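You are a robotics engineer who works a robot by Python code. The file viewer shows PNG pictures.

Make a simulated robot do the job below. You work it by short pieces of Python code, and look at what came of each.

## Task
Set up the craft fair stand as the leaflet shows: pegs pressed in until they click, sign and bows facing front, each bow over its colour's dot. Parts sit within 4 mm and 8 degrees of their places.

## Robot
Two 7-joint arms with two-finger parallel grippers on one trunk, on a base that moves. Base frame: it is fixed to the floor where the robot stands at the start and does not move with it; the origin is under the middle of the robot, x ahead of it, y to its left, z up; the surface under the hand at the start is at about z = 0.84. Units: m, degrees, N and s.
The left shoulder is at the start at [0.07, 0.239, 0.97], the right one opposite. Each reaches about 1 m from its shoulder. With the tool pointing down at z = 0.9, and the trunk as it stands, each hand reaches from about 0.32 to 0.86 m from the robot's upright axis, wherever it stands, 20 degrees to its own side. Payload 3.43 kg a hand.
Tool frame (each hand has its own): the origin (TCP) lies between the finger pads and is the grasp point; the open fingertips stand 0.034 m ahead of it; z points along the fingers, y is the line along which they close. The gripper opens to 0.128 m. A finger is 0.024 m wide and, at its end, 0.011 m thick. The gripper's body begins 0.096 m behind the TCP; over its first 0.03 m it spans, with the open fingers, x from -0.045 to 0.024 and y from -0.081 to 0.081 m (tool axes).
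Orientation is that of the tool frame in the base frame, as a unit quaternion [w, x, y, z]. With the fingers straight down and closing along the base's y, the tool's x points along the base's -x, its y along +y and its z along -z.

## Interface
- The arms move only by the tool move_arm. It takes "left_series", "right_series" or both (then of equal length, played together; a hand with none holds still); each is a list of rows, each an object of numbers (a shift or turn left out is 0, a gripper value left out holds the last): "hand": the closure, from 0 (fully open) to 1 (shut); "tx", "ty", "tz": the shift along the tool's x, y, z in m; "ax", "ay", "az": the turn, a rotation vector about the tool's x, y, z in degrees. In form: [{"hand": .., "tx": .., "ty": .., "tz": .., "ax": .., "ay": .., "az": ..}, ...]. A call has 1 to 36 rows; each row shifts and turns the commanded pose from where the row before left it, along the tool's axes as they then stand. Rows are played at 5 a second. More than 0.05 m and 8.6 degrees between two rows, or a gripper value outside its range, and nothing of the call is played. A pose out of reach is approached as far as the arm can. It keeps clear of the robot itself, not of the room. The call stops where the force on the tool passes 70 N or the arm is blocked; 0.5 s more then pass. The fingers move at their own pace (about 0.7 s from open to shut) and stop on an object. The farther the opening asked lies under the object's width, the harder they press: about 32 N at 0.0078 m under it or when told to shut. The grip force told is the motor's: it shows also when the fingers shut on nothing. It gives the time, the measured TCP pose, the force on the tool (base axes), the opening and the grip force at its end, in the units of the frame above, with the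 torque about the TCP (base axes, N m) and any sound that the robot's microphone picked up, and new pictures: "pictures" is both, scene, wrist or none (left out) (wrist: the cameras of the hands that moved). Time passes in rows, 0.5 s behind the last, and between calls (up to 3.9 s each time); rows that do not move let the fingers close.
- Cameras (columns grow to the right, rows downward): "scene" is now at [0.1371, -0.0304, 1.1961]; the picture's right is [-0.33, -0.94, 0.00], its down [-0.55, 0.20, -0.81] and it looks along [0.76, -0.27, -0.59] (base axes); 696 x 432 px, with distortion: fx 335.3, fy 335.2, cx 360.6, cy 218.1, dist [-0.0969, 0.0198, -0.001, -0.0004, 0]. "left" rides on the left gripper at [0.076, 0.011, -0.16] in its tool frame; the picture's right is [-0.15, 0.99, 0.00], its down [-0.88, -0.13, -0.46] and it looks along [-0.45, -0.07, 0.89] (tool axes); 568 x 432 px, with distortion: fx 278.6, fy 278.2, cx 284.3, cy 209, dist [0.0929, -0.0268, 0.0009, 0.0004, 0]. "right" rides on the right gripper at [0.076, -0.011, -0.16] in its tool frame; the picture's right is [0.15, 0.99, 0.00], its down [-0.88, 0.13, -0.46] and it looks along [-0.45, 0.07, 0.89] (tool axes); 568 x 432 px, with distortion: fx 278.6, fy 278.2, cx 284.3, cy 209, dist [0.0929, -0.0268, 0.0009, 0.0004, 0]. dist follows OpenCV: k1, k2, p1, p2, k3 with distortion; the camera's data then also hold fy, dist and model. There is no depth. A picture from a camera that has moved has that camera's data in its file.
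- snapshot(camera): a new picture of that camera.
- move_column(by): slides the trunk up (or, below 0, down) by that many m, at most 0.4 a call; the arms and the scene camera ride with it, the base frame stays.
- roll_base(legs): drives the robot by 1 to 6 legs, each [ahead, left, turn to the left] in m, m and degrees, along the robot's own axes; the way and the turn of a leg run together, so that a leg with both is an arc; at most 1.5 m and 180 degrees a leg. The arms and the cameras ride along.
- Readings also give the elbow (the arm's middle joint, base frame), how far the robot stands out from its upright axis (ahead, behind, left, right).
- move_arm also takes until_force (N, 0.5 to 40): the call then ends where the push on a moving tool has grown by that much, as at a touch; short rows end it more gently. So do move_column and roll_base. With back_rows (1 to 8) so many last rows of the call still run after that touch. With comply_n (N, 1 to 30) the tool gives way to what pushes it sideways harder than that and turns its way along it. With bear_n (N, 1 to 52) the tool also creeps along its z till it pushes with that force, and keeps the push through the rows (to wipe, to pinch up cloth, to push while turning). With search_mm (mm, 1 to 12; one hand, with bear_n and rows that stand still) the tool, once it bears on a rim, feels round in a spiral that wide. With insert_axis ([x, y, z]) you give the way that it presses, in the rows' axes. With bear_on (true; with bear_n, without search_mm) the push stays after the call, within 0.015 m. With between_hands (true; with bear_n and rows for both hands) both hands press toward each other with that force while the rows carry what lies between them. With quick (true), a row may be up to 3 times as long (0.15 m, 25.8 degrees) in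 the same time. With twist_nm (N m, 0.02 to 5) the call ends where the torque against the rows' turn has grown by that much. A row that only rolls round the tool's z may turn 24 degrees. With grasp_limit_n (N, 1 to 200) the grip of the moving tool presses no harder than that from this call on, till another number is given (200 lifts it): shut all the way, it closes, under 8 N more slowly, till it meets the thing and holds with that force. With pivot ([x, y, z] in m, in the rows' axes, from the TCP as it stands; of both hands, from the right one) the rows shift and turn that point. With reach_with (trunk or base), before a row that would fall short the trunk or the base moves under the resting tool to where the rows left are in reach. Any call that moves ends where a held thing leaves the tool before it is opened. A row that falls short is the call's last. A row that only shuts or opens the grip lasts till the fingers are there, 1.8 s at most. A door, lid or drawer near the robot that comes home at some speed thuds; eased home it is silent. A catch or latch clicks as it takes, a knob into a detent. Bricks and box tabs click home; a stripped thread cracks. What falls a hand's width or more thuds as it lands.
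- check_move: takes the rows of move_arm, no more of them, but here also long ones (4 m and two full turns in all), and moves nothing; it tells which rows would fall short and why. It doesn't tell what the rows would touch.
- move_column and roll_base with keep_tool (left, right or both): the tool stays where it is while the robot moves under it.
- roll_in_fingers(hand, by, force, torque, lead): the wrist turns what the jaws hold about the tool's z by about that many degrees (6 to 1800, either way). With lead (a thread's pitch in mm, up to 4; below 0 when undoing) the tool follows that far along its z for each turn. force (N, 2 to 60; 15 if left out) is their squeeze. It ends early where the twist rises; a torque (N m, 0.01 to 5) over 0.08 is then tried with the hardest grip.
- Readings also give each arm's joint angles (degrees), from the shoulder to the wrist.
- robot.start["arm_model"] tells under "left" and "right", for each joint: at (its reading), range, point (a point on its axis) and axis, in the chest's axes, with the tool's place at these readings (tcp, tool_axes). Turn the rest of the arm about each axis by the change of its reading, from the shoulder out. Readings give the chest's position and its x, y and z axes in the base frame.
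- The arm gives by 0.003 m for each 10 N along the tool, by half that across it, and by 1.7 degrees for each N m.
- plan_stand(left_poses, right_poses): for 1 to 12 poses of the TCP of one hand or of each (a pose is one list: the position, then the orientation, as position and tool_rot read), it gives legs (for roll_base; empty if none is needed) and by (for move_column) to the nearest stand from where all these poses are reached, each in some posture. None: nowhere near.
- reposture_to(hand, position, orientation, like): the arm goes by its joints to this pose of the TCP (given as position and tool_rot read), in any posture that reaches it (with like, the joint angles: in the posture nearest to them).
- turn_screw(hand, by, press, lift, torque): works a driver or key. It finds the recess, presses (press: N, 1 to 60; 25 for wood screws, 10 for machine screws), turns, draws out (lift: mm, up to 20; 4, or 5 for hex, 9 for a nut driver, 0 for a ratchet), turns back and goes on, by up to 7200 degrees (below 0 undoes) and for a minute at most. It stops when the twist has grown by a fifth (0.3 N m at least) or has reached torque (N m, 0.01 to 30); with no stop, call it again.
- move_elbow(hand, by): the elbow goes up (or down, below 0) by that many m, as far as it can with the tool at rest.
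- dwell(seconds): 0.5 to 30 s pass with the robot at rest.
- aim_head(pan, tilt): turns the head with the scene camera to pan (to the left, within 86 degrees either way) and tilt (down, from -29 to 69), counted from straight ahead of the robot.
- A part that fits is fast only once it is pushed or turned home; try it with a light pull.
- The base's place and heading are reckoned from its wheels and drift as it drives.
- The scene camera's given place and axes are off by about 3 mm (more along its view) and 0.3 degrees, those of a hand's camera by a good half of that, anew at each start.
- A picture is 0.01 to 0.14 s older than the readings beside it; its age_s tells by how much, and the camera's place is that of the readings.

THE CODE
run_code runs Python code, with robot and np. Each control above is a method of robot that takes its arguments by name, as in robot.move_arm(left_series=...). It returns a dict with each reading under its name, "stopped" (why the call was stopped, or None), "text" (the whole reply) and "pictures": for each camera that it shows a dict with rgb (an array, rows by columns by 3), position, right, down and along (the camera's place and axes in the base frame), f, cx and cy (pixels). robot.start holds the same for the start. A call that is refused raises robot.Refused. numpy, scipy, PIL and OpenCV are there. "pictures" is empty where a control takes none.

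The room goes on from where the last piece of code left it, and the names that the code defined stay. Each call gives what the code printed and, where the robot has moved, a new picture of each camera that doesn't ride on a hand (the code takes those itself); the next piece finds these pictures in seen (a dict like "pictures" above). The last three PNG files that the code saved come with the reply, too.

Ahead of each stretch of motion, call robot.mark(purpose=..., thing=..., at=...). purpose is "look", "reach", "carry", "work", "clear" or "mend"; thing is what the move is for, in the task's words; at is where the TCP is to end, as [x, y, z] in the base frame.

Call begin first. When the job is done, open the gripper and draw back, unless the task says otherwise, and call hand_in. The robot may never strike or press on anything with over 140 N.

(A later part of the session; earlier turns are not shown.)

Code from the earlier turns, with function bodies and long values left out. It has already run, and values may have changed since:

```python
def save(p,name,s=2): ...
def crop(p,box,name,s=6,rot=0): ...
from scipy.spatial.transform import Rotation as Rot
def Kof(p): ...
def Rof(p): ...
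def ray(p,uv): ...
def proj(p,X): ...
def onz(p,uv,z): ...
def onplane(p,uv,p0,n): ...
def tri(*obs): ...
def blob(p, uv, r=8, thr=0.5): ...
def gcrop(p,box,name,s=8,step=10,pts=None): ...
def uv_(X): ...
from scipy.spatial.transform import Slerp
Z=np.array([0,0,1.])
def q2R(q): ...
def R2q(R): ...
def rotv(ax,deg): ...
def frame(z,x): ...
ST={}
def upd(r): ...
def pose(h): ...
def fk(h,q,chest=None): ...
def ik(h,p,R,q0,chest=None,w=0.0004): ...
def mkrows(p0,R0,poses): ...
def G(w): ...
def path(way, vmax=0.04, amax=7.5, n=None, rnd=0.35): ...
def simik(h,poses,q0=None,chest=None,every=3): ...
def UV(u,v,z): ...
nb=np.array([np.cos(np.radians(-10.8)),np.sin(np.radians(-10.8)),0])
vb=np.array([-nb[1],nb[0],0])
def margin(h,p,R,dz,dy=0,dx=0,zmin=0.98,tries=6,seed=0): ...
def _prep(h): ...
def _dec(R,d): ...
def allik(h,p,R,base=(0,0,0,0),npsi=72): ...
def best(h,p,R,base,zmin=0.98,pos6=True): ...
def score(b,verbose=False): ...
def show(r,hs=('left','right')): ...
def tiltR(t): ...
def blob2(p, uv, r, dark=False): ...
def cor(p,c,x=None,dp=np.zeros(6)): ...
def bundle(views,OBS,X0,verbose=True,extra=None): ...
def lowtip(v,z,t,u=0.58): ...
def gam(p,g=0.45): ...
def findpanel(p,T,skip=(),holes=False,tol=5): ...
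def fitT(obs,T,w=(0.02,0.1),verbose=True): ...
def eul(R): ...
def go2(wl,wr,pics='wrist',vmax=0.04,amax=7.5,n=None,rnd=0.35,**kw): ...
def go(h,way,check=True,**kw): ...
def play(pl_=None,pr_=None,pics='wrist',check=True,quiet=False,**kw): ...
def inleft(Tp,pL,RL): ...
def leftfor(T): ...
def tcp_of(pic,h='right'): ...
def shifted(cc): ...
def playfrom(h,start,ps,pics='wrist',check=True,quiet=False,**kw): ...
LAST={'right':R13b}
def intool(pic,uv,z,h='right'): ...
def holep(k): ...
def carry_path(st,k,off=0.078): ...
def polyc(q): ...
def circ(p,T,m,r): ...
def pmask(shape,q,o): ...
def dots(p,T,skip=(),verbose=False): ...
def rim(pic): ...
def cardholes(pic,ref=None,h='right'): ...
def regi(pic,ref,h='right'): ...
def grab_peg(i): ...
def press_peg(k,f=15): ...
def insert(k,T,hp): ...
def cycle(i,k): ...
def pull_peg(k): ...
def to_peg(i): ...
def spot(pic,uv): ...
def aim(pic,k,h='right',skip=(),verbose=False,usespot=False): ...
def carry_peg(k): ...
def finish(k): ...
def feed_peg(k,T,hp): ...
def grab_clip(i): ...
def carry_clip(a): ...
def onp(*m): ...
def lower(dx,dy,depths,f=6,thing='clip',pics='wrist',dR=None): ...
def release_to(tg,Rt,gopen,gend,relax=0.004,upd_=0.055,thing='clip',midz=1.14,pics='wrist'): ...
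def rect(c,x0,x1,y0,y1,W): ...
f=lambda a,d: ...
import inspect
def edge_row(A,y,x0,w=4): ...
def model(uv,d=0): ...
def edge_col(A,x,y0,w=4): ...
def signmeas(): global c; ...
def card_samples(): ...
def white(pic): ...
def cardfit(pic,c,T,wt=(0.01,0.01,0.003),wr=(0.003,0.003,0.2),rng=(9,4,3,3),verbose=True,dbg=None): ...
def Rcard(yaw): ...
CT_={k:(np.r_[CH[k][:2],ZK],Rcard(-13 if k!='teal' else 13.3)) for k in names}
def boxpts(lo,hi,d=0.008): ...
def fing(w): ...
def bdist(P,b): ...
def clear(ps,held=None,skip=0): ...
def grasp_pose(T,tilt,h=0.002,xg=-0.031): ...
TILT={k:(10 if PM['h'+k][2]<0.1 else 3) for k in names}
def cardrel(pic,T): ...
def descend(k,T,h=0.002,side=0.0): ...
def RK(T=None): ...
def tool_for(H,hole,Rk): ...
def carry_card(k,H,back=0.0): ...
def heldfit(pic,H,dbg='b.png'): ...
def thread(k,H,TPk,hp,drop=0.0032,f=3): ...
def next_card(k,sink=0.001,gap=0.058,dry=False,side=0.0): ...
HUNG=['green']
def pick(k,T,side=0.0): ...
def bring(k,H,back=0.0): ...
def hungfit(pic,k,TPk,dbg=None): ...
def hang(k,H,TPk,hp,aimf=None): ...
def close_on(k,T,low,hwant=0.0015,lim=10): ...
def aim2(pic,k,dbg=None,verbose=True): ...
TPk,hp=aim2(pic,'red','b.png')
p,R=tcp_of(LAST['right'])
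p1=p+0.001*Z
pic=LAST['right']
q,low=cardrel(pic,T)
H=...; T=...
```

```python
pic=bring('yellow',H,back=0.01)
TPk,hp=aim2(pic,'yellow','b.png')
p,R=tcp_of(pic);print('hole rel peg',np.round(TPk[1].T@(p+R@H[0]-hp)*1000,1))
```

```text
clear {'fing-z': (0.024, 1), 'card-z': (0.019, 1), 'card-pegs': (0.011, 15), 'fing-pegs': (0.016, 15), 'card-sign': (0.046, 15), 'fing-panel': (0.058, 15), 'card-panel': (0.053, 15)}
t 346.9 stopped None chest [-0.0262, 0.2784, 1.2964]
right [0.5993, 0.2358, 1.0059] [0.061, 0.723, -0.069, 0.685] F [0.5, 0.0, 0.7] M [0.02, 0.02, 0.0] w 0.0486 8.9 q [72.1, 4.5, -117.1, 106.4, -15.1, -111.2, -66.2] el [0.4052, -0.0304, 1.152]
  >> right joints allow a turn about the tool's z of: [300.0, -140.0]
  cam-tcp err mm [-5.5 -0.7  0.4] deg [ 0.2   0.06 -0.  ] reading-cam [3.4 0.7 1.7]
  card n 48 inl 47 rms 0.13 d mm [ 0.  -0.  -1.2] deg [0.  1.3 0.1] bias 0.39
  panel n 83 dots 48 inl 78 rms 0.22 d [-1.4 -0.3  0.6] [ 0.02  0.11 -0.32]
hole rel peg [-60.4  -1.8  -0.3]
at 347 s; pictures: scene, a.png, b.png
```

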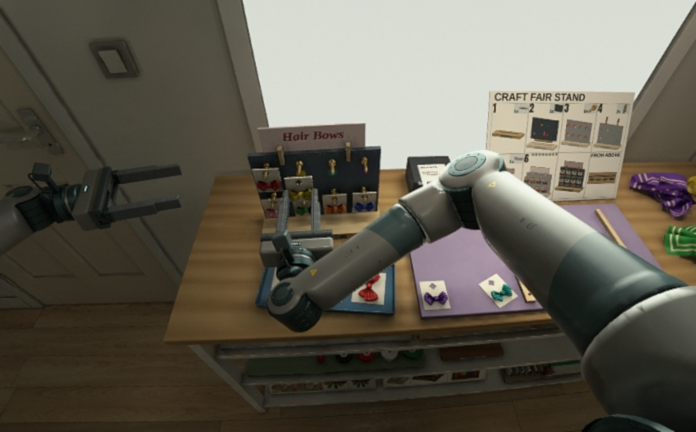

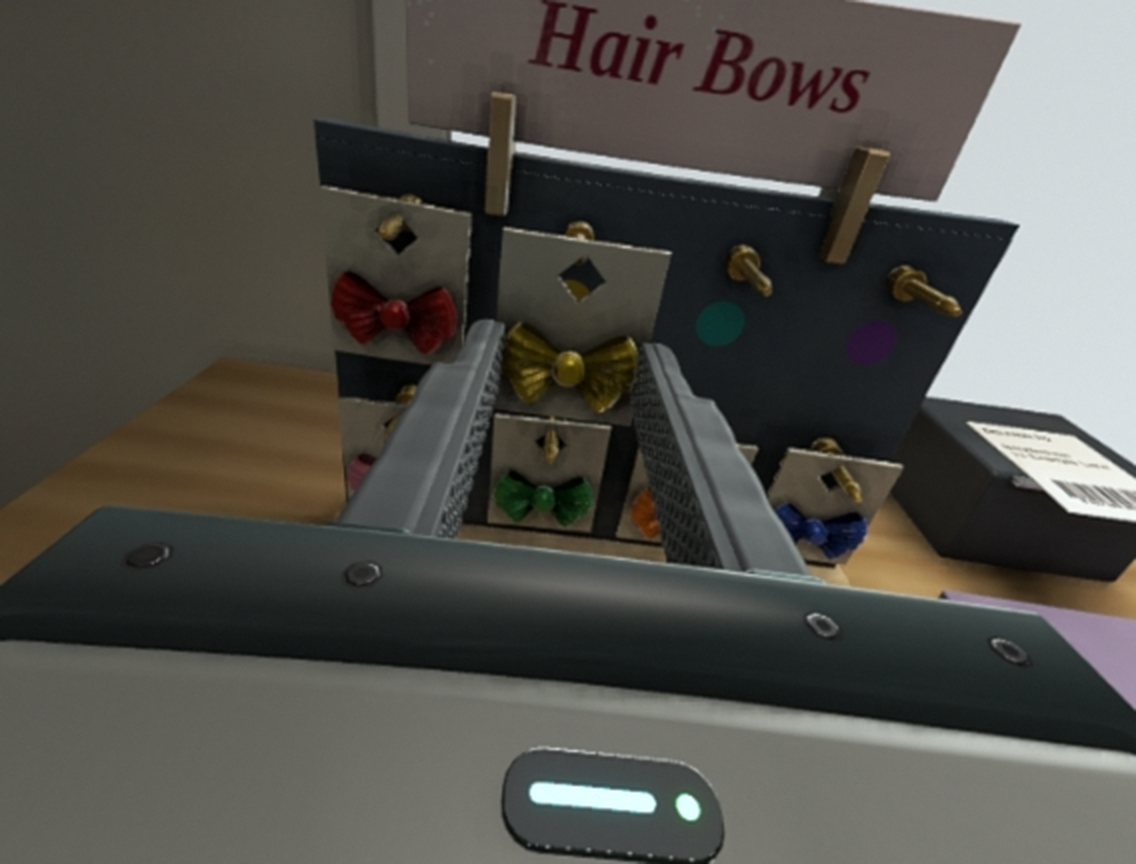

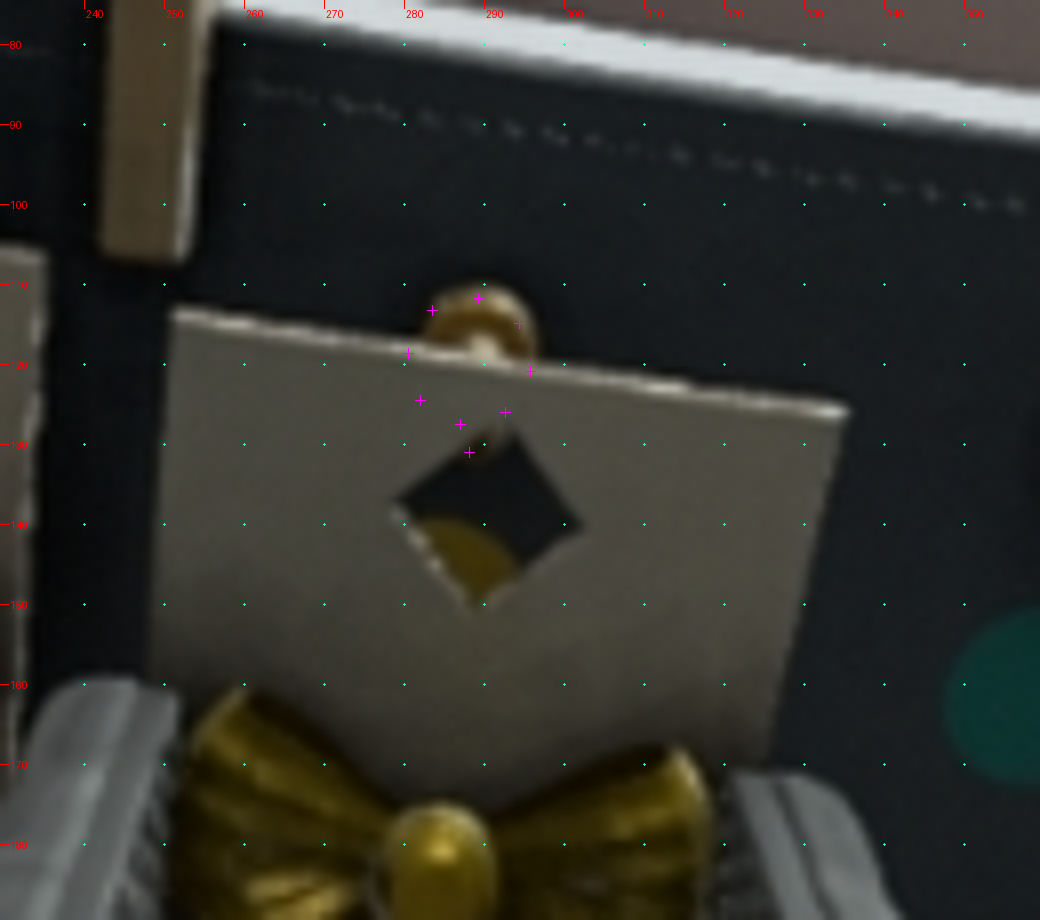

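```python
PYEL=pic
ok,rel=hang('yellow',H,TPk,hp+0.001*Z-0.0006*vb,aim2);print(ok)
gcrop(robot.snapshot(camera='left')['pictures']['left'],(240,90,340,240),'c.png',s=7)
```

```text
hole rel peg [-60.4  -1.2  -1.3]
t 349.2 stopped None chest [-0.026, 0.2783, 1.2964]
right [0.6389, 0.2314, 1.0048] [0.061, 0.723, -0.069, 0.685] F [0.3, 0.1, 0.0] M [-0.02, 0.03, 0.02] w 0.0486 8.8 q [72.9, 5.0, -115.7, 100.8, -14.1, -104.7, -65.8] el [0.4073, -0.0345, 1.1572]
  >> right joints allow a turn about the tool's z of: [290.0, -140.0]
  cam-tcp err mm [ 1.5  1.7 -0.1] deg [ 0.16 -0.03  0.27] reading-cam [2.4 1.  2. ]
  card n 46 inl 43 rms 0.16 d mm [ 0.7 -0.1  1.1] deg [ 2.5  2.5 -0.3] bias 0.08
  panel n 82 dots 48 inl 69 rms 0.22 d [-0.5 -0.3  0.4] [ 0.04  0.21 -0.33]
  hole rel peg [-20.8   1.4  -1.6] shift in grip [ 0.6  0.1 -1.2]
True
at 349 s; pictures: scene, a.png, c.png
```

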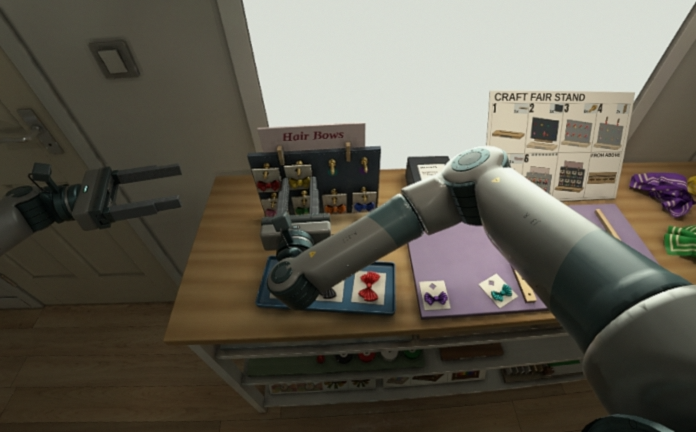

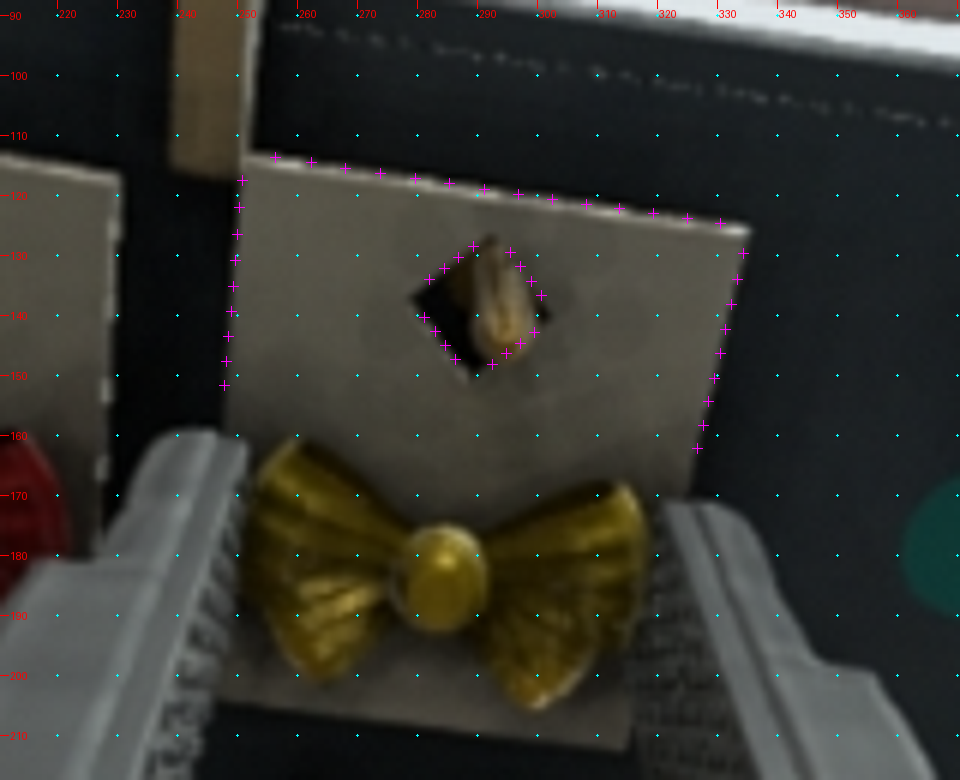

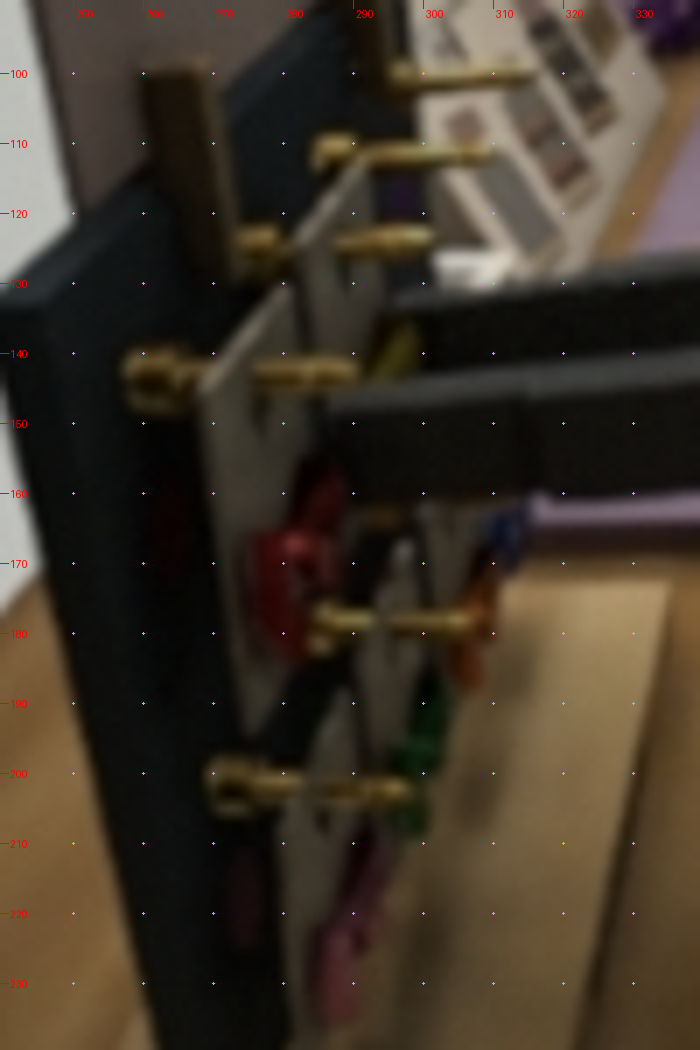

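```python
src=inspect.getsource(next_card).replace("side=0.0):","side=0.0,lat=0.0):").replace("p1=p-sink*Z","p1=p-sink*Z+lat*vb")
exec(src)
next_card('teal',sink=0.0008,lat=-0.0013,gap=0.058,dry=True)
T=next_card('teal',sink=0.0008,lat=-0.0013,gap=0.058,side=0.0005);HUNG.append('yellow')
gcrop(robot.snapshot(camera='left')['pictures']['left'],(240,90,340,240),'c.png',s=7)
```

```text
clear {'fing-pegs': (0.039, 4), 'fing-z': (0.023, 17)}
every row is in reach
  clear {'fing-pegs': (0.039, 4), 'fing-z': (0.023, 17)}
t 353.6 stopped None chest [-0.0257, 0.2753, 1.2982]
right [0.3591, -0.1463, 0.9339] [0.003, 0.993, 0.114, -0.025] F [1.0, 0.5, -0.3] M [-0.02, 0.0, 0.02] w 0.0576 0.0 q [94.6, 65.6, -118.5, 124.8, 79.0, -71.3, -140.5] el [0.1544, -0.376, 1.2989]
  >> right joints allow a turn about the tool's z of: [310.0, -30.0]
  cam-tcp err mm [ 1.5 -1.3  2.1] deg [-0.08  0.01 -0.3 ] reading-cam [-1.   0.2 -1.3]
  card n 48 inl 48 rms 0.11 d mm [0.2 0.3 0.2] deg [0.  0.  0.1] bias 0.01
  card [ 0.4066 -0.0502  0.8597] 13.4
  tip in card mm [-28.1  -1.4  41.5] low corner over card 40.9
at 354 s; pictures: scene, b.png, c.png
```

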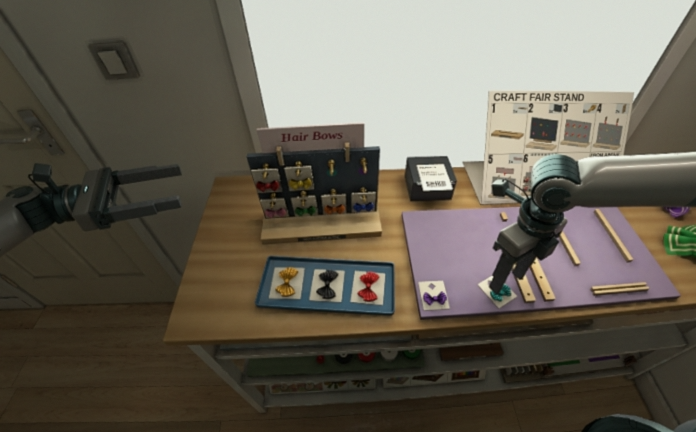

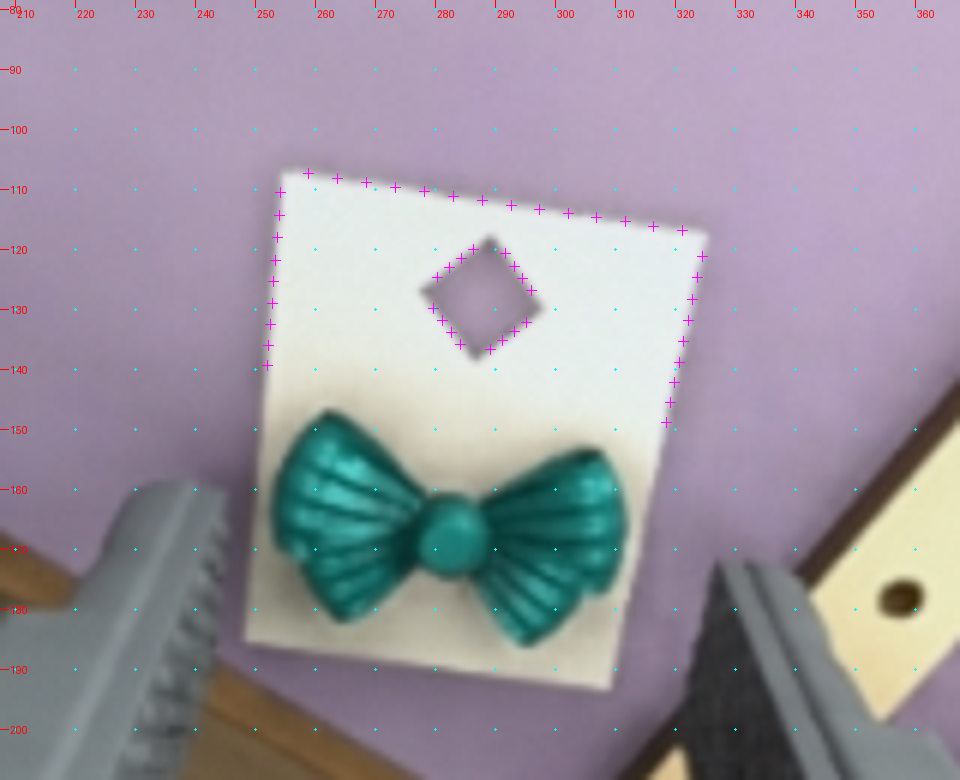

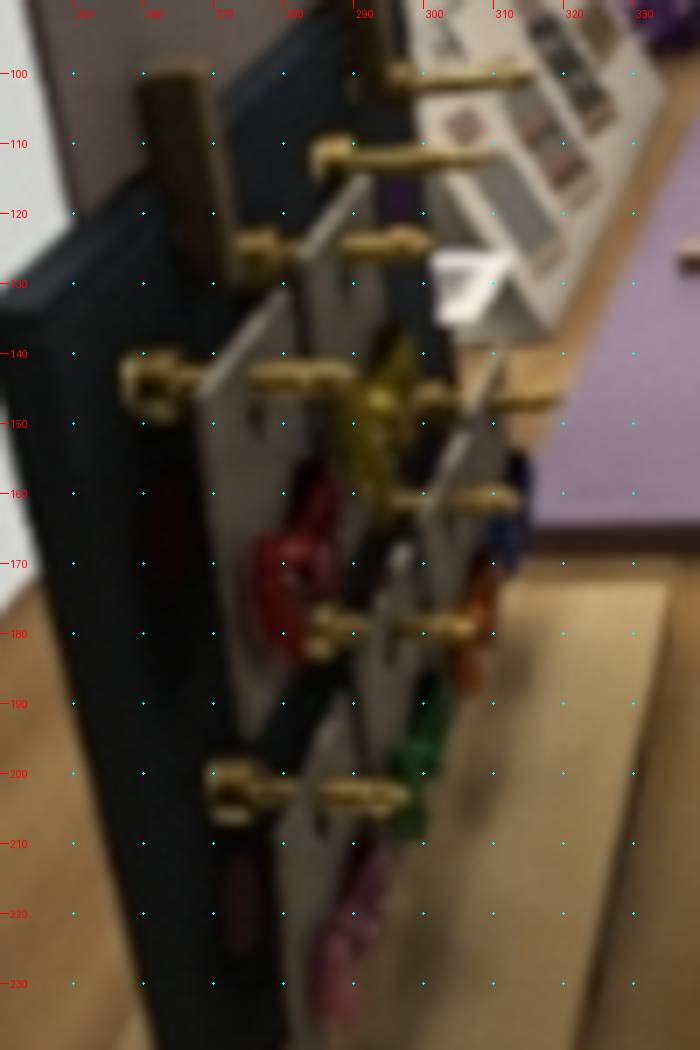

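```python
pic=LAST['right'];c_=cor(pic,'right')
for uv,z in [((367,149),0.868),((342,178.5),0.868),((367,142),0.857),((311,206),0.857),((341,173),0.857)]:
    print(np.round(T[1].T@(onz(c_,uv,z)-T[0])*1000,1))
```

```text
[ -5.3 -65.3   8.3]
[-33.3 -52.    8.3]
[ -2.6 -67.2  -2.7]
[-70.1 -32.9  -2.7]
[-32.8 -52.8  -2.7]
at 354 s; pictures: none, as the robot has not moved
```

```python
src=inspect.getsource(close_on).replace("else: ps=[(p1,R,None)]","else: ps=[(p1,R,None)]*(1 if dz>0 else 3)").replace("hwant=0.0015","hwant=0.0018")
exec(src)
def pick(k,T,side=0.0):
    T,(q,low)=descend(k,T,h=0.0023,side=side)
    assert ST['stopped'] is None and abs(q[1])<0.003 and abs(q[0]+0.031)<0.004,'check'
    T,H=close_on(k,T,low)
    assert 0.046<ST['right_width']<0.051,'width'
    return H
H=pick('teal',T,side=0.0003)
pic=bring('teal',H)
TPk,hp=aim2(pic,'teal','b.png')
p,R=tcp_of(pic);print('hole rel peg',np.round(TPk[1].T@(p+R@H[0]-hp)*1000,1))
```

```text
t 355.7 stopped None chest [-0.0254, 0.2753, 1.2982]
right [0.3575, -0.1446, 0.8973] [0.004, 0.993, 0.118, -0.026] F [0.1, -0.7, -0.5] M [0.0, -0.03, 0.01] w 0.0576 0.0 q [90.0, 64.2, -119.5, 123.1, 74.9, -67.9, -139.7] el [0.1652, -0.3682, 1.2827]
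  >> right joints allow a turn about the tool's z of: [310.0, -30.0]
  cam-tcp err mm [-0.5  1.6  1.7] deg [-0.11  0.12  0.12] reading-cam [ 1.1 -0.8 -0.9]
  card n 48 inl 48 rms 0.11 d mm [-0.   0.8  0.5] deg [ 0.  -0.   0.1] bias -0.01
  tip in card mm [-31.2   1.2   4.1] low corner over card 3.5
t 356.7 stopped None chest [-0.0256, 0.2753, 1.2982]
right [0.3564, -0.1451, 0.8964] [0.003, 0.993, 0.118, -0.026] F [-0.3, 0.0, -0.3] M [0.0, 0.01, -0.01] w 0.0485 7.5 q [89.8, 64.3, -119.5, 123.1, 74.6, -67.8, -139.6] el [0.167, -0.3718, 1.2796]
  >> right joints allow a turn about the tool's z of: [310.0, -30.0]
  cam-tcp err mm [ 0.2 -2.1 -0.2] deg [-0.01 -0.18 -0.13] reading-cam [-0.2  0.8  0. ]
  card n 48 inl 48 rms 0.13 d mm [-0.1 -0.9  0.5] deg [ 0.1  0.  -0.6] bias 0.03
  tip in card mm [-31.3  -0.3   1.8] low corner over card 1.2
  held [31.3 -0.1 34.2]
  clear {'fing-z': (0.024, 1), 'card-z': (0.019, 1), 'card-pegs': (0.011, 15), 'fing-pegs': (0.015, 15), 'card-sign': (0.046, 15), 'fing-panel': (0.057, 15), 'card-panel': (0.053, 15)}
t 361.2 stopped None chest [-0.0246, 0.2767, 1.2959]
right [0.5868, 0.1674, 1.001] [0.069, 0.721, -0.065, 0.686] F [0.1, 0.6, 1.2] M [-0.02, -0.01, 0.02] w 0.0485 7.5 q [65.3, 16.3, -110.5, 113.1, -26.4, -107.2, -75.4] el [0.3677, -0.1115, 1.1124]
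  >> right joints allow a turn about the tool's z of: [310.0, -140.0]
  cam-tcp err mm [-2.4  2.9 -1.8] deg [-0.04 -0.05  0.13] reading-cam [ 0.8 -0.6 -1.1]
  card n 48 inl 48 rms 0.14 d mm [-0.1 -0.  -1.4] deg [0.  1.  0.1] bias 0.46
  panel n 53 dots 22 inl 48 rms 0.17 d [-0.   1.3  2.5] [ 0.03  0.05 -0.89]
hole rel peg [-58.5   0.4  -4.2]
at 361 s; pictures: scene, c.png, a.png, b.png
```

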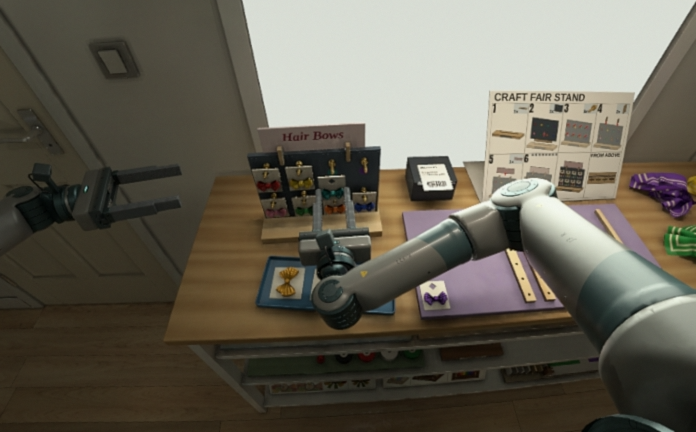

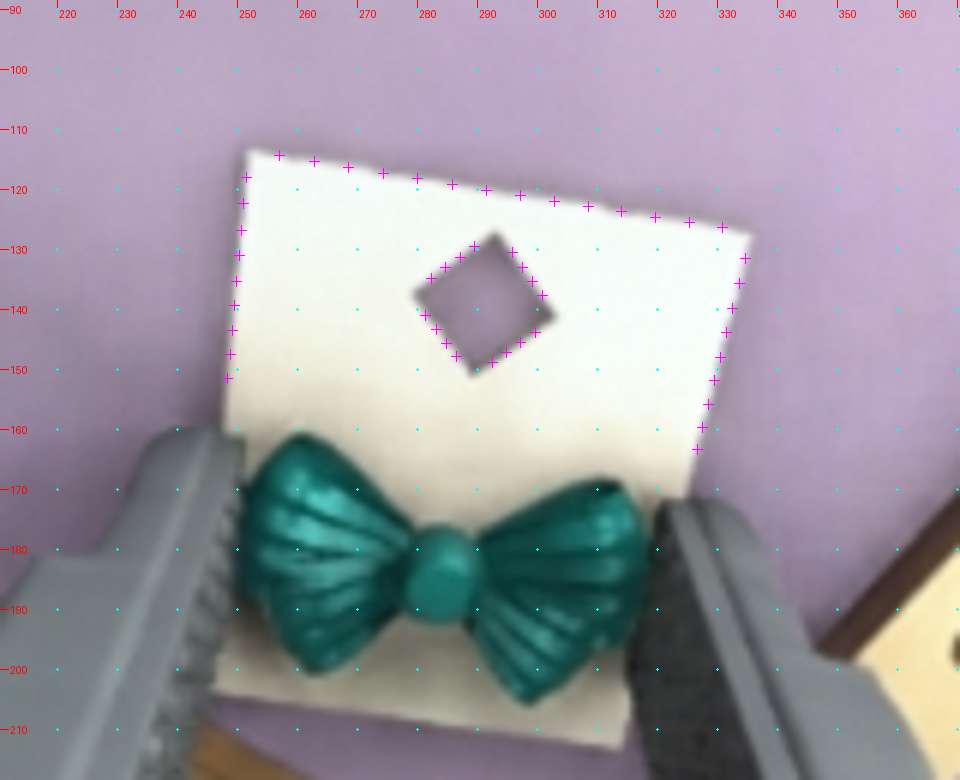

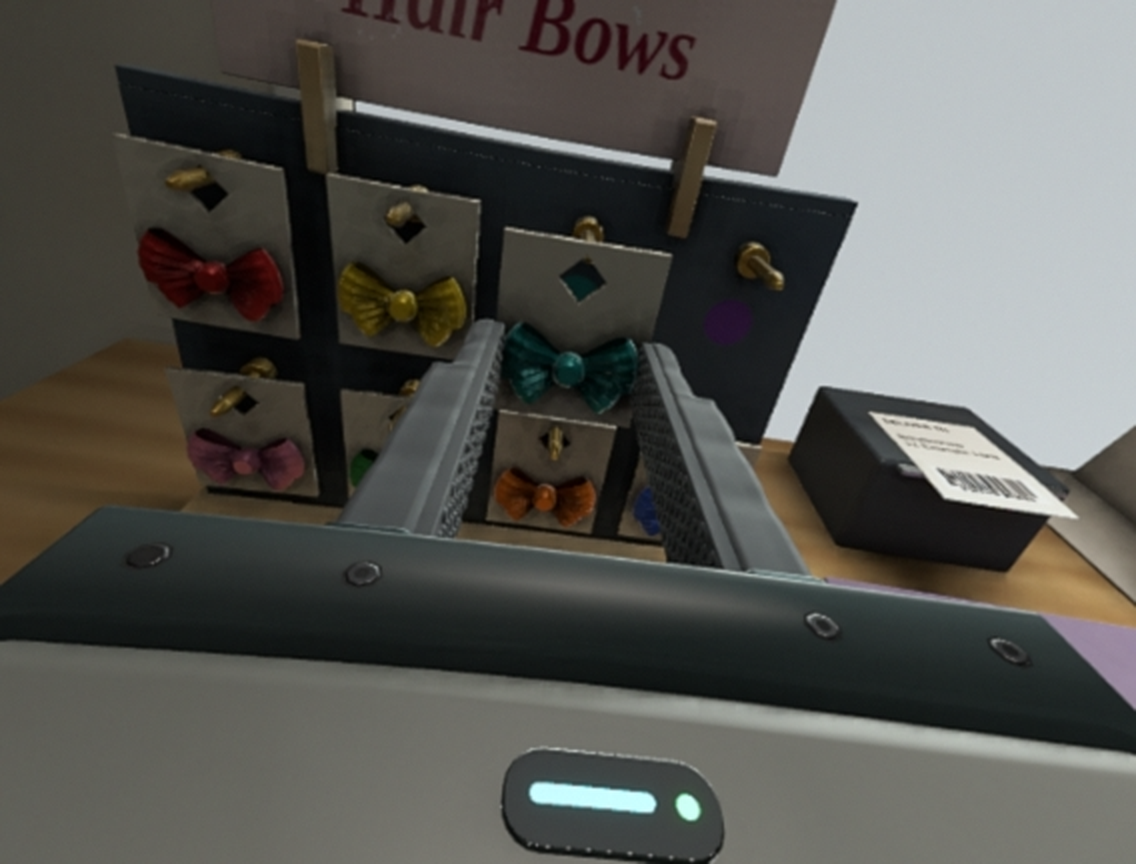

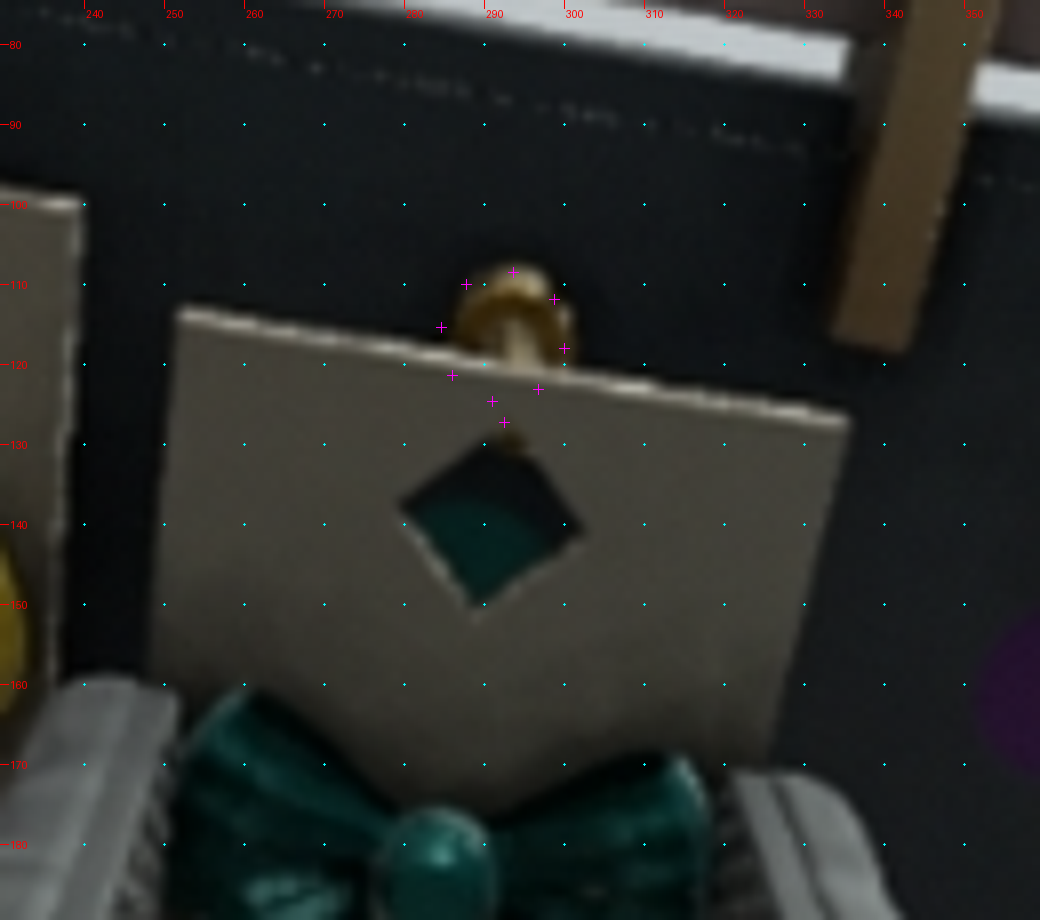

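```python
src=inspect.getsource(aim2).replace("def aim2(pic,k,dbg=None,verbose=True):","def aim3(pic,k,dbg=None,verbose=True,extra=()):")
src=src.replace("for h in np.arange(0.098,0.197,0.005): P.append","for h in (np.arange(0.098,0.197,0.005) if (s<0 and 'purple' not in HUNG) else np.arange(0.186,0.198,0.003)): P.append")
src=src.replace("x[:3]/0.002,x[3:6]/0.003,x[6]/0.3]","x[:3]/0.002,x[3:6]/0.001,x[6]/0.3]")
src=src.replace("        x=least_squares(f,x,loss='cauchy',x_scale=[.001,.001,.001,.01,.01,.01,.1]).x",
"        def f2(x):\n            t,R=Tof(x);r=f(x);r[:-7]=np.sign(r[:-7])*np.sqrt(np.log1p(r[:-7]**2))*0.5\n            return np.r_[r,np.ravel([(proj(c,t+R@(PM['h'+k]+[-d,0,0]))[0]-uv)/0.4 for d,uv in extra])]\n        x=least_squares(f2,x,x_scale=[.001,.001,.001,.01,.01,.01,.1]).x")
exec(src)
PTEAL=pic=LAST['right']
for ex in [(),[(0.007,(294,117.3)),(0.042,(293.5,128.3))]]:
    TPk,hp=aim3(pic,'teal','b.png',extra=ex)
    p,R=tcp_of(pic);print('hole rel peg',np.round(TPk[1].T@(p+R@H[0]-hp)*1000,1))
```

```text
panel n 46 dots 21 inl 40 rms 0.25 d [ 0.6 -0.   1.6] [-0.  0. -0.]
hole rel peg [-59.5   2.5  -3.2]
  panel n 46 dots 21 inl 41 rms 0.32 d [0.3 0.3 1.9] [-0.    0.   -0.04]
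hole rel peg [-59.3   2.1  -3.5]
at 361 s; pictures: b.png
```

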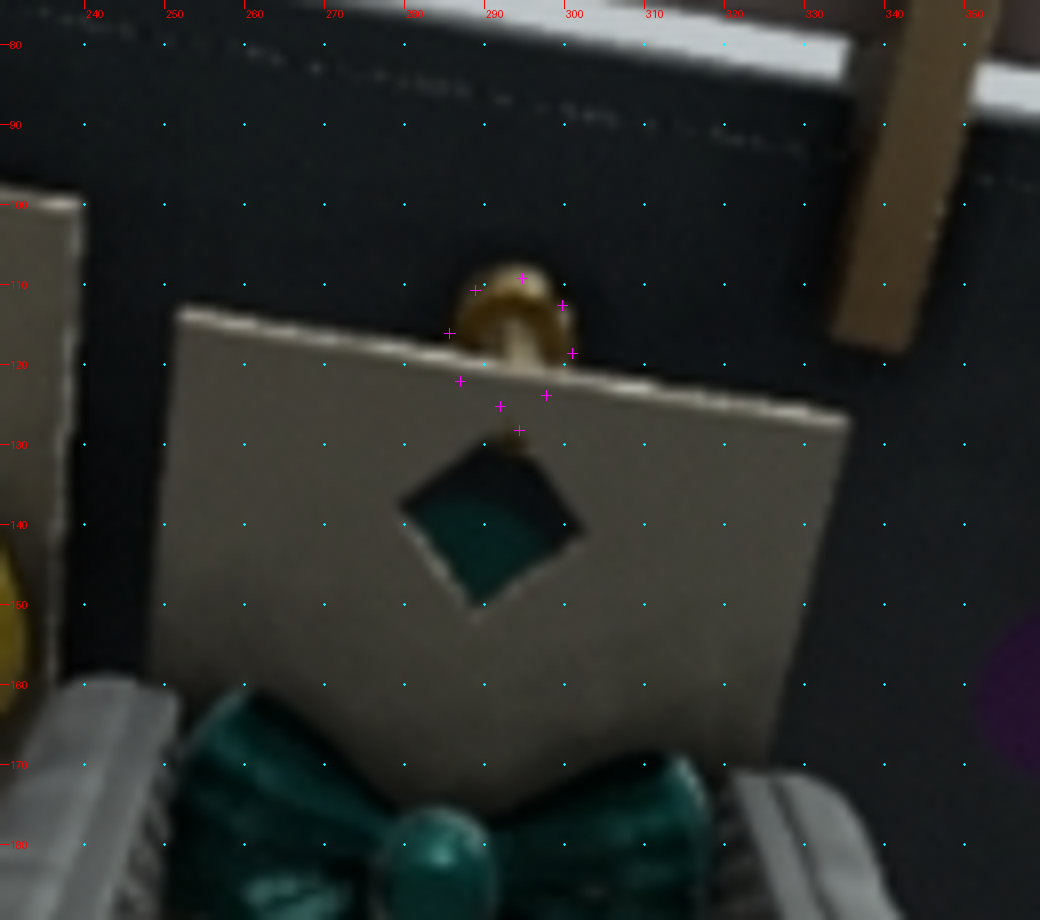

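```python
ok,rel=hang('teal',H,TPk,hp+0.0003*vb,aim3);print(ok)
gcrop(robot.snapshot(camera='left')['pictures']['left'],(240,80,340,230),'c.png',s=7)
```

```text
hole rel peg [-59.3   1.8  -3.5]
t 363.5 stopped None chest [-0.0245, 0.2766, 1.2959]
right [0.6252, 0.159, 1.0018] [0.07, 0.721, -0.065, 0.686] F [0.1, -0.8, 0.0] M [0.01, 0.01, 0.01] w 0.0485 8.1 q [66.5, 17.1, -108.8, 108.5, -24.7, -101.4, -74.3] el [0.3714, -0.1161, 1.1204]
  >> right joints allow a turn about the tool's z of: [310.0, -140.0]
  cam-tcp err mm [-2.2  0.2 -0.6] deg [-0.    0.01  0.07] reading-cam [ 3.9 -0.3 -0.7]
  card n 46 inl 44 rms 0.19 d mm [0.4 0.1 0.3] deg [0.1 1.9 0. ] bias 0.13
  panel n 48 dots 23 inl 37 rms 0.27 d [-0.4 -0.2  0.9] [ 0.   -0.   -0.01]
  hole rel peg [-22.3   0.7  -2.3] shift in grip [ 0.4 -0.1 -0.3]
True
at 363 s; pictures: scene, a.png, c.png
```

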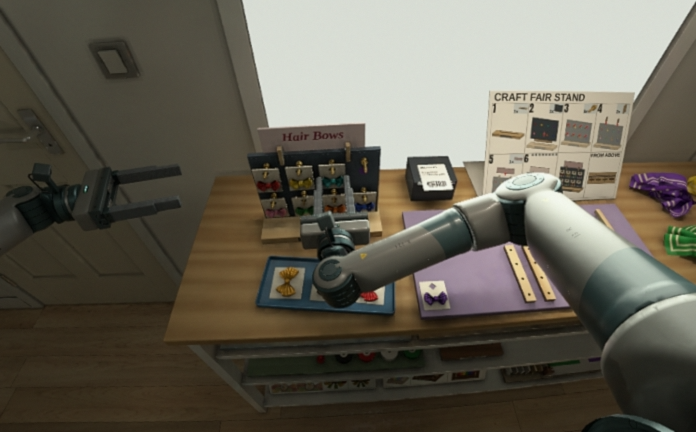

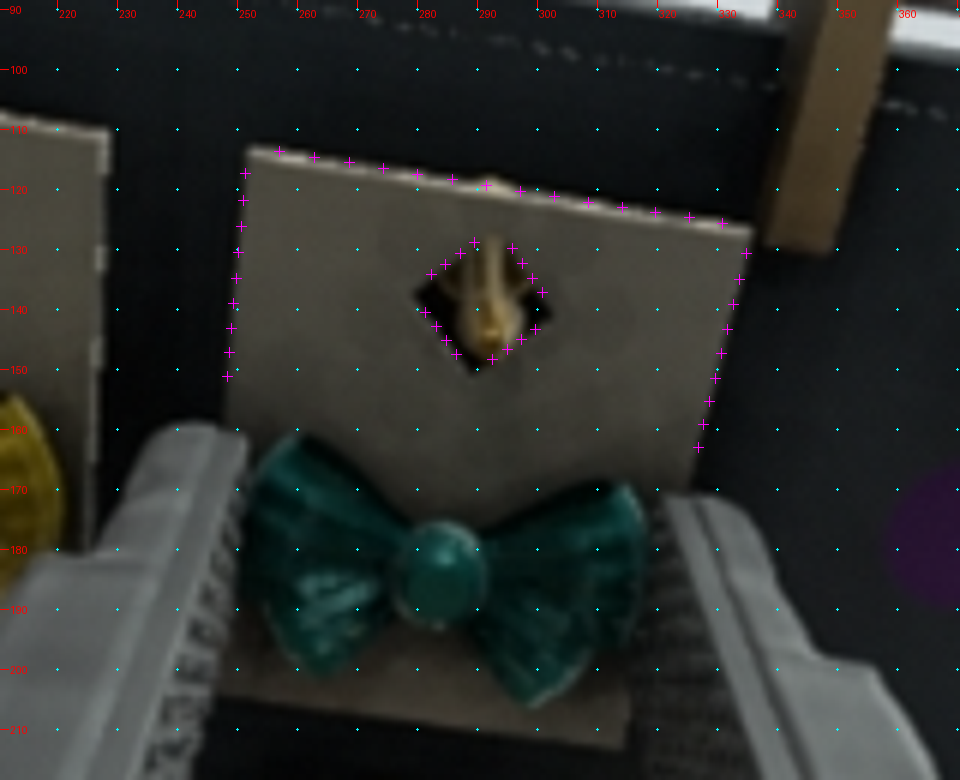

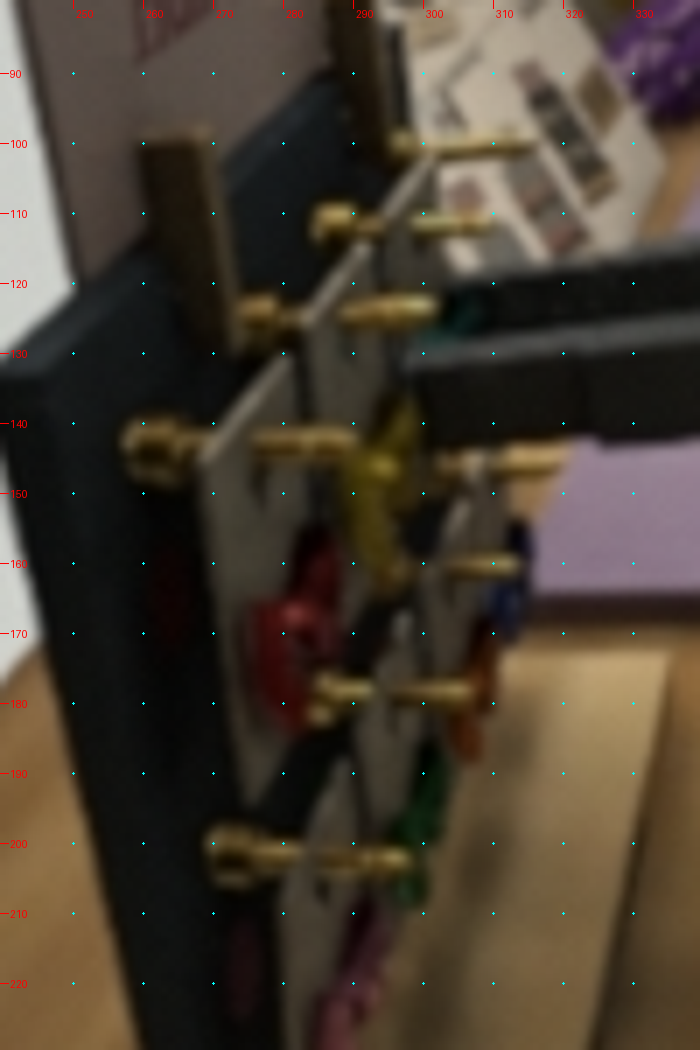

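```python
def release_rows(sink,lat=0.0,fwd=0.0):
    p,R=tcp_of(LAST['right']);p1=p-sink*Z+lat*vb+fwd*nb
    return p,R,p1,[(p1,R,None)]*(2 if abs(fwd)>0.0008 else 1)+[(p1,R,G(0.058))]
def next_card2(k,sink=0.001,lat=0.0,fwd=0.0,gap=0.058):
    p,R,p1,ps=release_rows(sink,lat,fwd);g=G(gap)
    pg,Rg=grasp_pose(CT_[k],TILT[k]);pre=pg-0.037*Rg[:,2]
    sl=Slerp([0,1],Rot.from_matrix([R,Rg]))
    back=p1-0.05*nb+0.004*Z;over=pre-0.035*Rg[:,2]
    mid=0.5*back+0.5*over;mid[2]=max(mid[2]+0.015,0.98)
    ps=ps+path([(p1,R,G(0.058)),(back,R,G(0.058)),(mid,sl(0.5).as_matrix(),g),(over,sl(0.97).as_matrix(),g),(pre,Rg,g)],rnd=0.45)
    clear(ps,skip=5)
    robot.mark(purpose='reach',thing=k+' bow',at=pre.tolist())
    r=playfrom('right',(p,R),ps)
    pic=LAST['right'];T=cardfit(pic,cor(pic,'right'),CT_[k],dbg='b.png');print('  card',np.round(uv_(T[0]),4),np.degrees(np.arctan2(T[1][1,0],T[1][0,0])).round(1));cardrel(pic,T)
    return T
T=next_card2('purple',sink=0.0003,lat=-0.0005,fwd=0.0014);HUNG.append('teal')
gcrop(robot.snapshot(camera='left')['pictures']['left'],(240,80,340,230),'c.png',s=7)
```

```text
clear {'fing-pegs': (0.039, 5), 'fing-z': (0.023, 18), 'fing-tray': (0.041, 18)}
t 368.0 stopped None chest [-0.0251, 0.2758, 1.2972]
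right [0.393, -0.0038, 0.9339] [-0.001, 0.993, -0.112, -0.028] F [-0.8, -0.7, -0.2] M [0.0, 0.0, -0.01] w 0.0576 0.0 q [63.2, 48.2, -78.4, 125.5, 73.5, -93.7, -99.9] el [0.2376, -0.3063, 1.1648]
  >> right joints allow a turn about the tool's z of: [280.0, -70.0]
  cam-tcp err mm [ 3.2 -1.   0.9] deg [-0.26  0.18  0.12] reading-cam [ 1.   0.3 -0. ]
  card n 48 inl 48 rms 0.14 d mm [ 0.2  1.4 -0. ] deg [0.  0.  0.1] bias 0.01
  card [0.4073 0.0845 0.8595] -12.9
  tip in card mm [-26.   -1.8  40.5] low corner over card 39.9
at 368 s; pictures: scene, b.png, c.png
```

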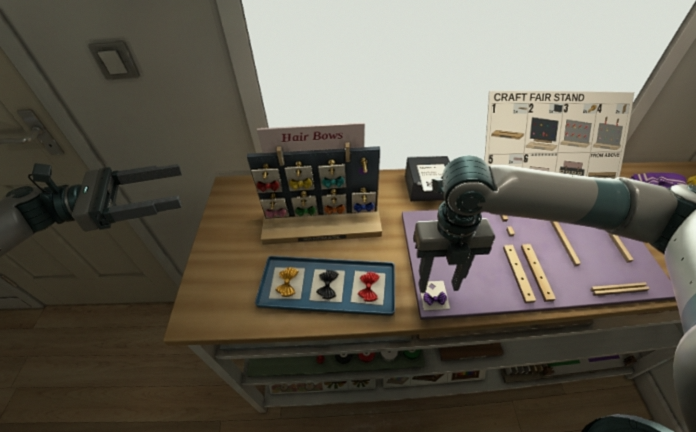

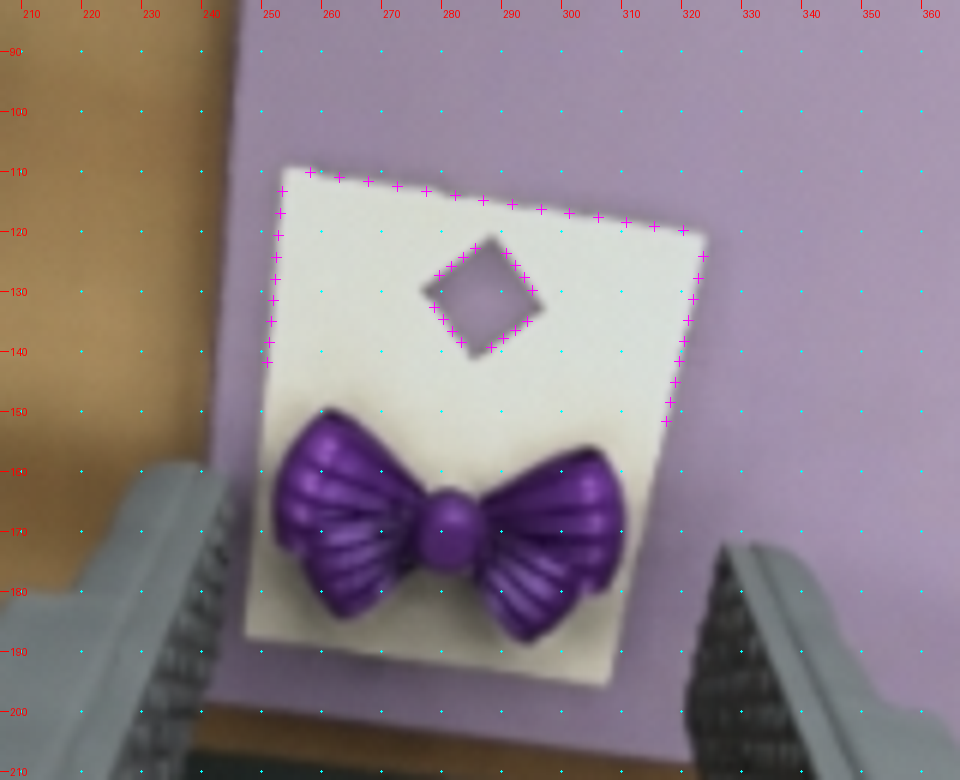

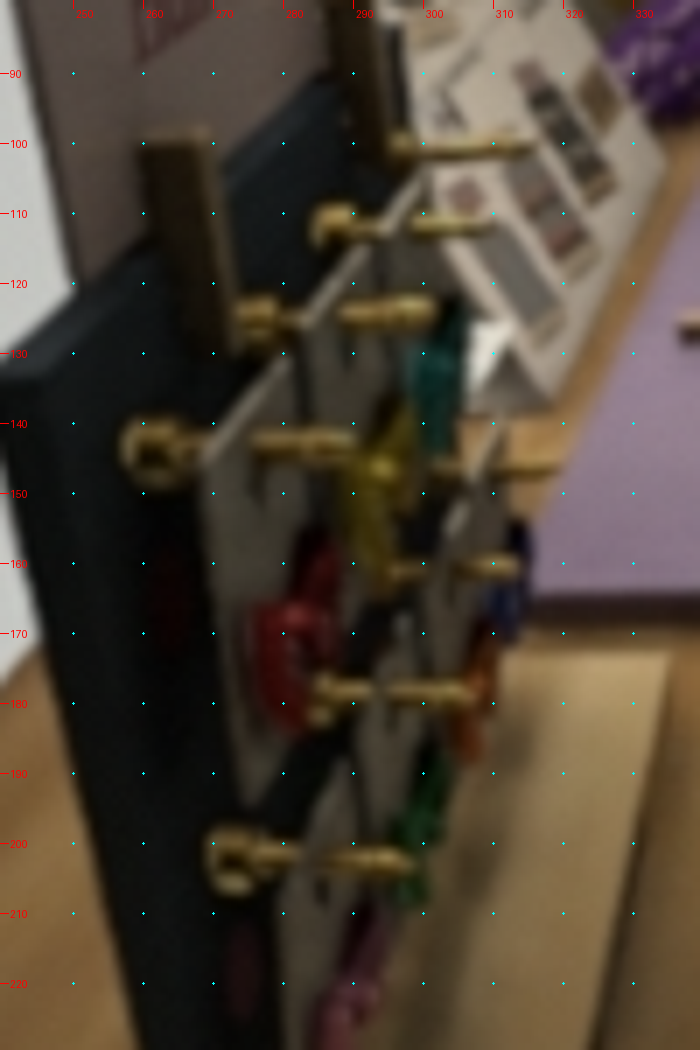

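```python
H=pick('purple',T)
pic=bring('purple',H);PPUR=pic
TPk,hp=aim3(pic,'purple','b.png')
p,R=tcp_of(pic);print('hole rel peg',np.round(TPk[1].T@(p+R@H[0]-hp)*1000,1))
```

```text
t 370.2 stopped None chest [-0.0251, 0.2758, 1.2972]
right [0.3861, -0.0013, 0.8952] [-0.005, 0.993, -0.112, -0.027] F [0.4, 1.0, 0.3] M [0.01, -0.03, 0.03] w 0.0576 0.1 q [59.6, 47.9, -80.2, 124.1, 69.0, -90.6, -100.7] el [0.2305, -0.3021, 1.146]
  >> right joints allow a turn about the tool's z of: [280.0, -70.0]
  cam-tcp err mm [-0.8  0.5  0.1] deg [ 0.17  0.13 -0.08] reading-cam [-0.5 -0.5 -1.2]
  card n 48 inl 48 rms 0.14 d mm [-0.1 -0.2 -0.4] deg [ 0.   0.  -0.1] bias 0.02
  tip in card mm [-31.9   0.6   3.4] low corner over card 2.8
t 372.2 stopped None chest [-0.0252, 0.2758, 1.2972]
right [0.3871, -0.0018, 0.8953] [-0.003, 0.993, -0.111, -0.024] F [0.3, -1.1, 2.4] M [0.0, -0.03, -0.01] w 0.0486 7.9 q [59.5, 48.0, -80.4, 124.3, 68.4, -90.5, -100.6] el [0.2306, -0.2988, 1.1437]
  >> right joints allow a turn about the tool's z of: [280.0, -70.0]
  cam-tcp err mm [-0.9 -1.   0.8] deg [-0.17 -0.45  0.03] reading-cam [ 1.4  0.  -0.9]
  card n 48 inl 48 rms 0.17 d mm [-0.6 -0.4  1.1] deg [0.1 0.  0. ] bias 0.02
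  tip in card mm [-31.6  -0.2   2.1] low corner over card 1.5
  held [31.7 -0.2 34.6]
  clear {'fing-tray': (0.042, 1), 'fing-z': (0.024, 1), 'card-tray': (0.044, 2), 'card-z': (0.019, 1), 'card-pegs': (0.011, 15), 'fing-pegs': (0.015, 15), 'card-sign': (0.046, 15), 'fing-panel': (0.057, 15), 'card-panel': (0.053, 15)}
t 376.2 stopped None chest [-0.0251, 0.2769, 1.2972]
right [0.5781, 0.0952, 1.0026] [0.065, 0.721, -0.069, 0.686] F [0.1, -1.0, 0.0] M [0.01, 0.03, -0.03] w 0.0486 8.3 q [61.5, 27.7, -106.2, 118.9, -32.1, -100.9, -77.7] el [0.3206, -0.1885, 1.102]
  >> right joints allow a turn about the tool's z of: [320.0, -130.0]
  cam-tcp err mm [ 1.9  1.2 -0.9] deg [ 0.25  0.33 -0.16] reading-cam [ 1.5 -0.3  0.2]
  card n 39 inl 37 rms 0.13 d mm [ 0.  -0.  -1.2] deg [-0.6  0.5  0.2] bias 0.45
  panel n 1 dots 0 inl 1 rms 0.18 d [-0.2 -0.8 -0. ] [ 0. -0. -0.]
hole rel peg [-54.    2.1  -1. ]
at 376 s; pictures: scene, c.png, a.png, b.png
```

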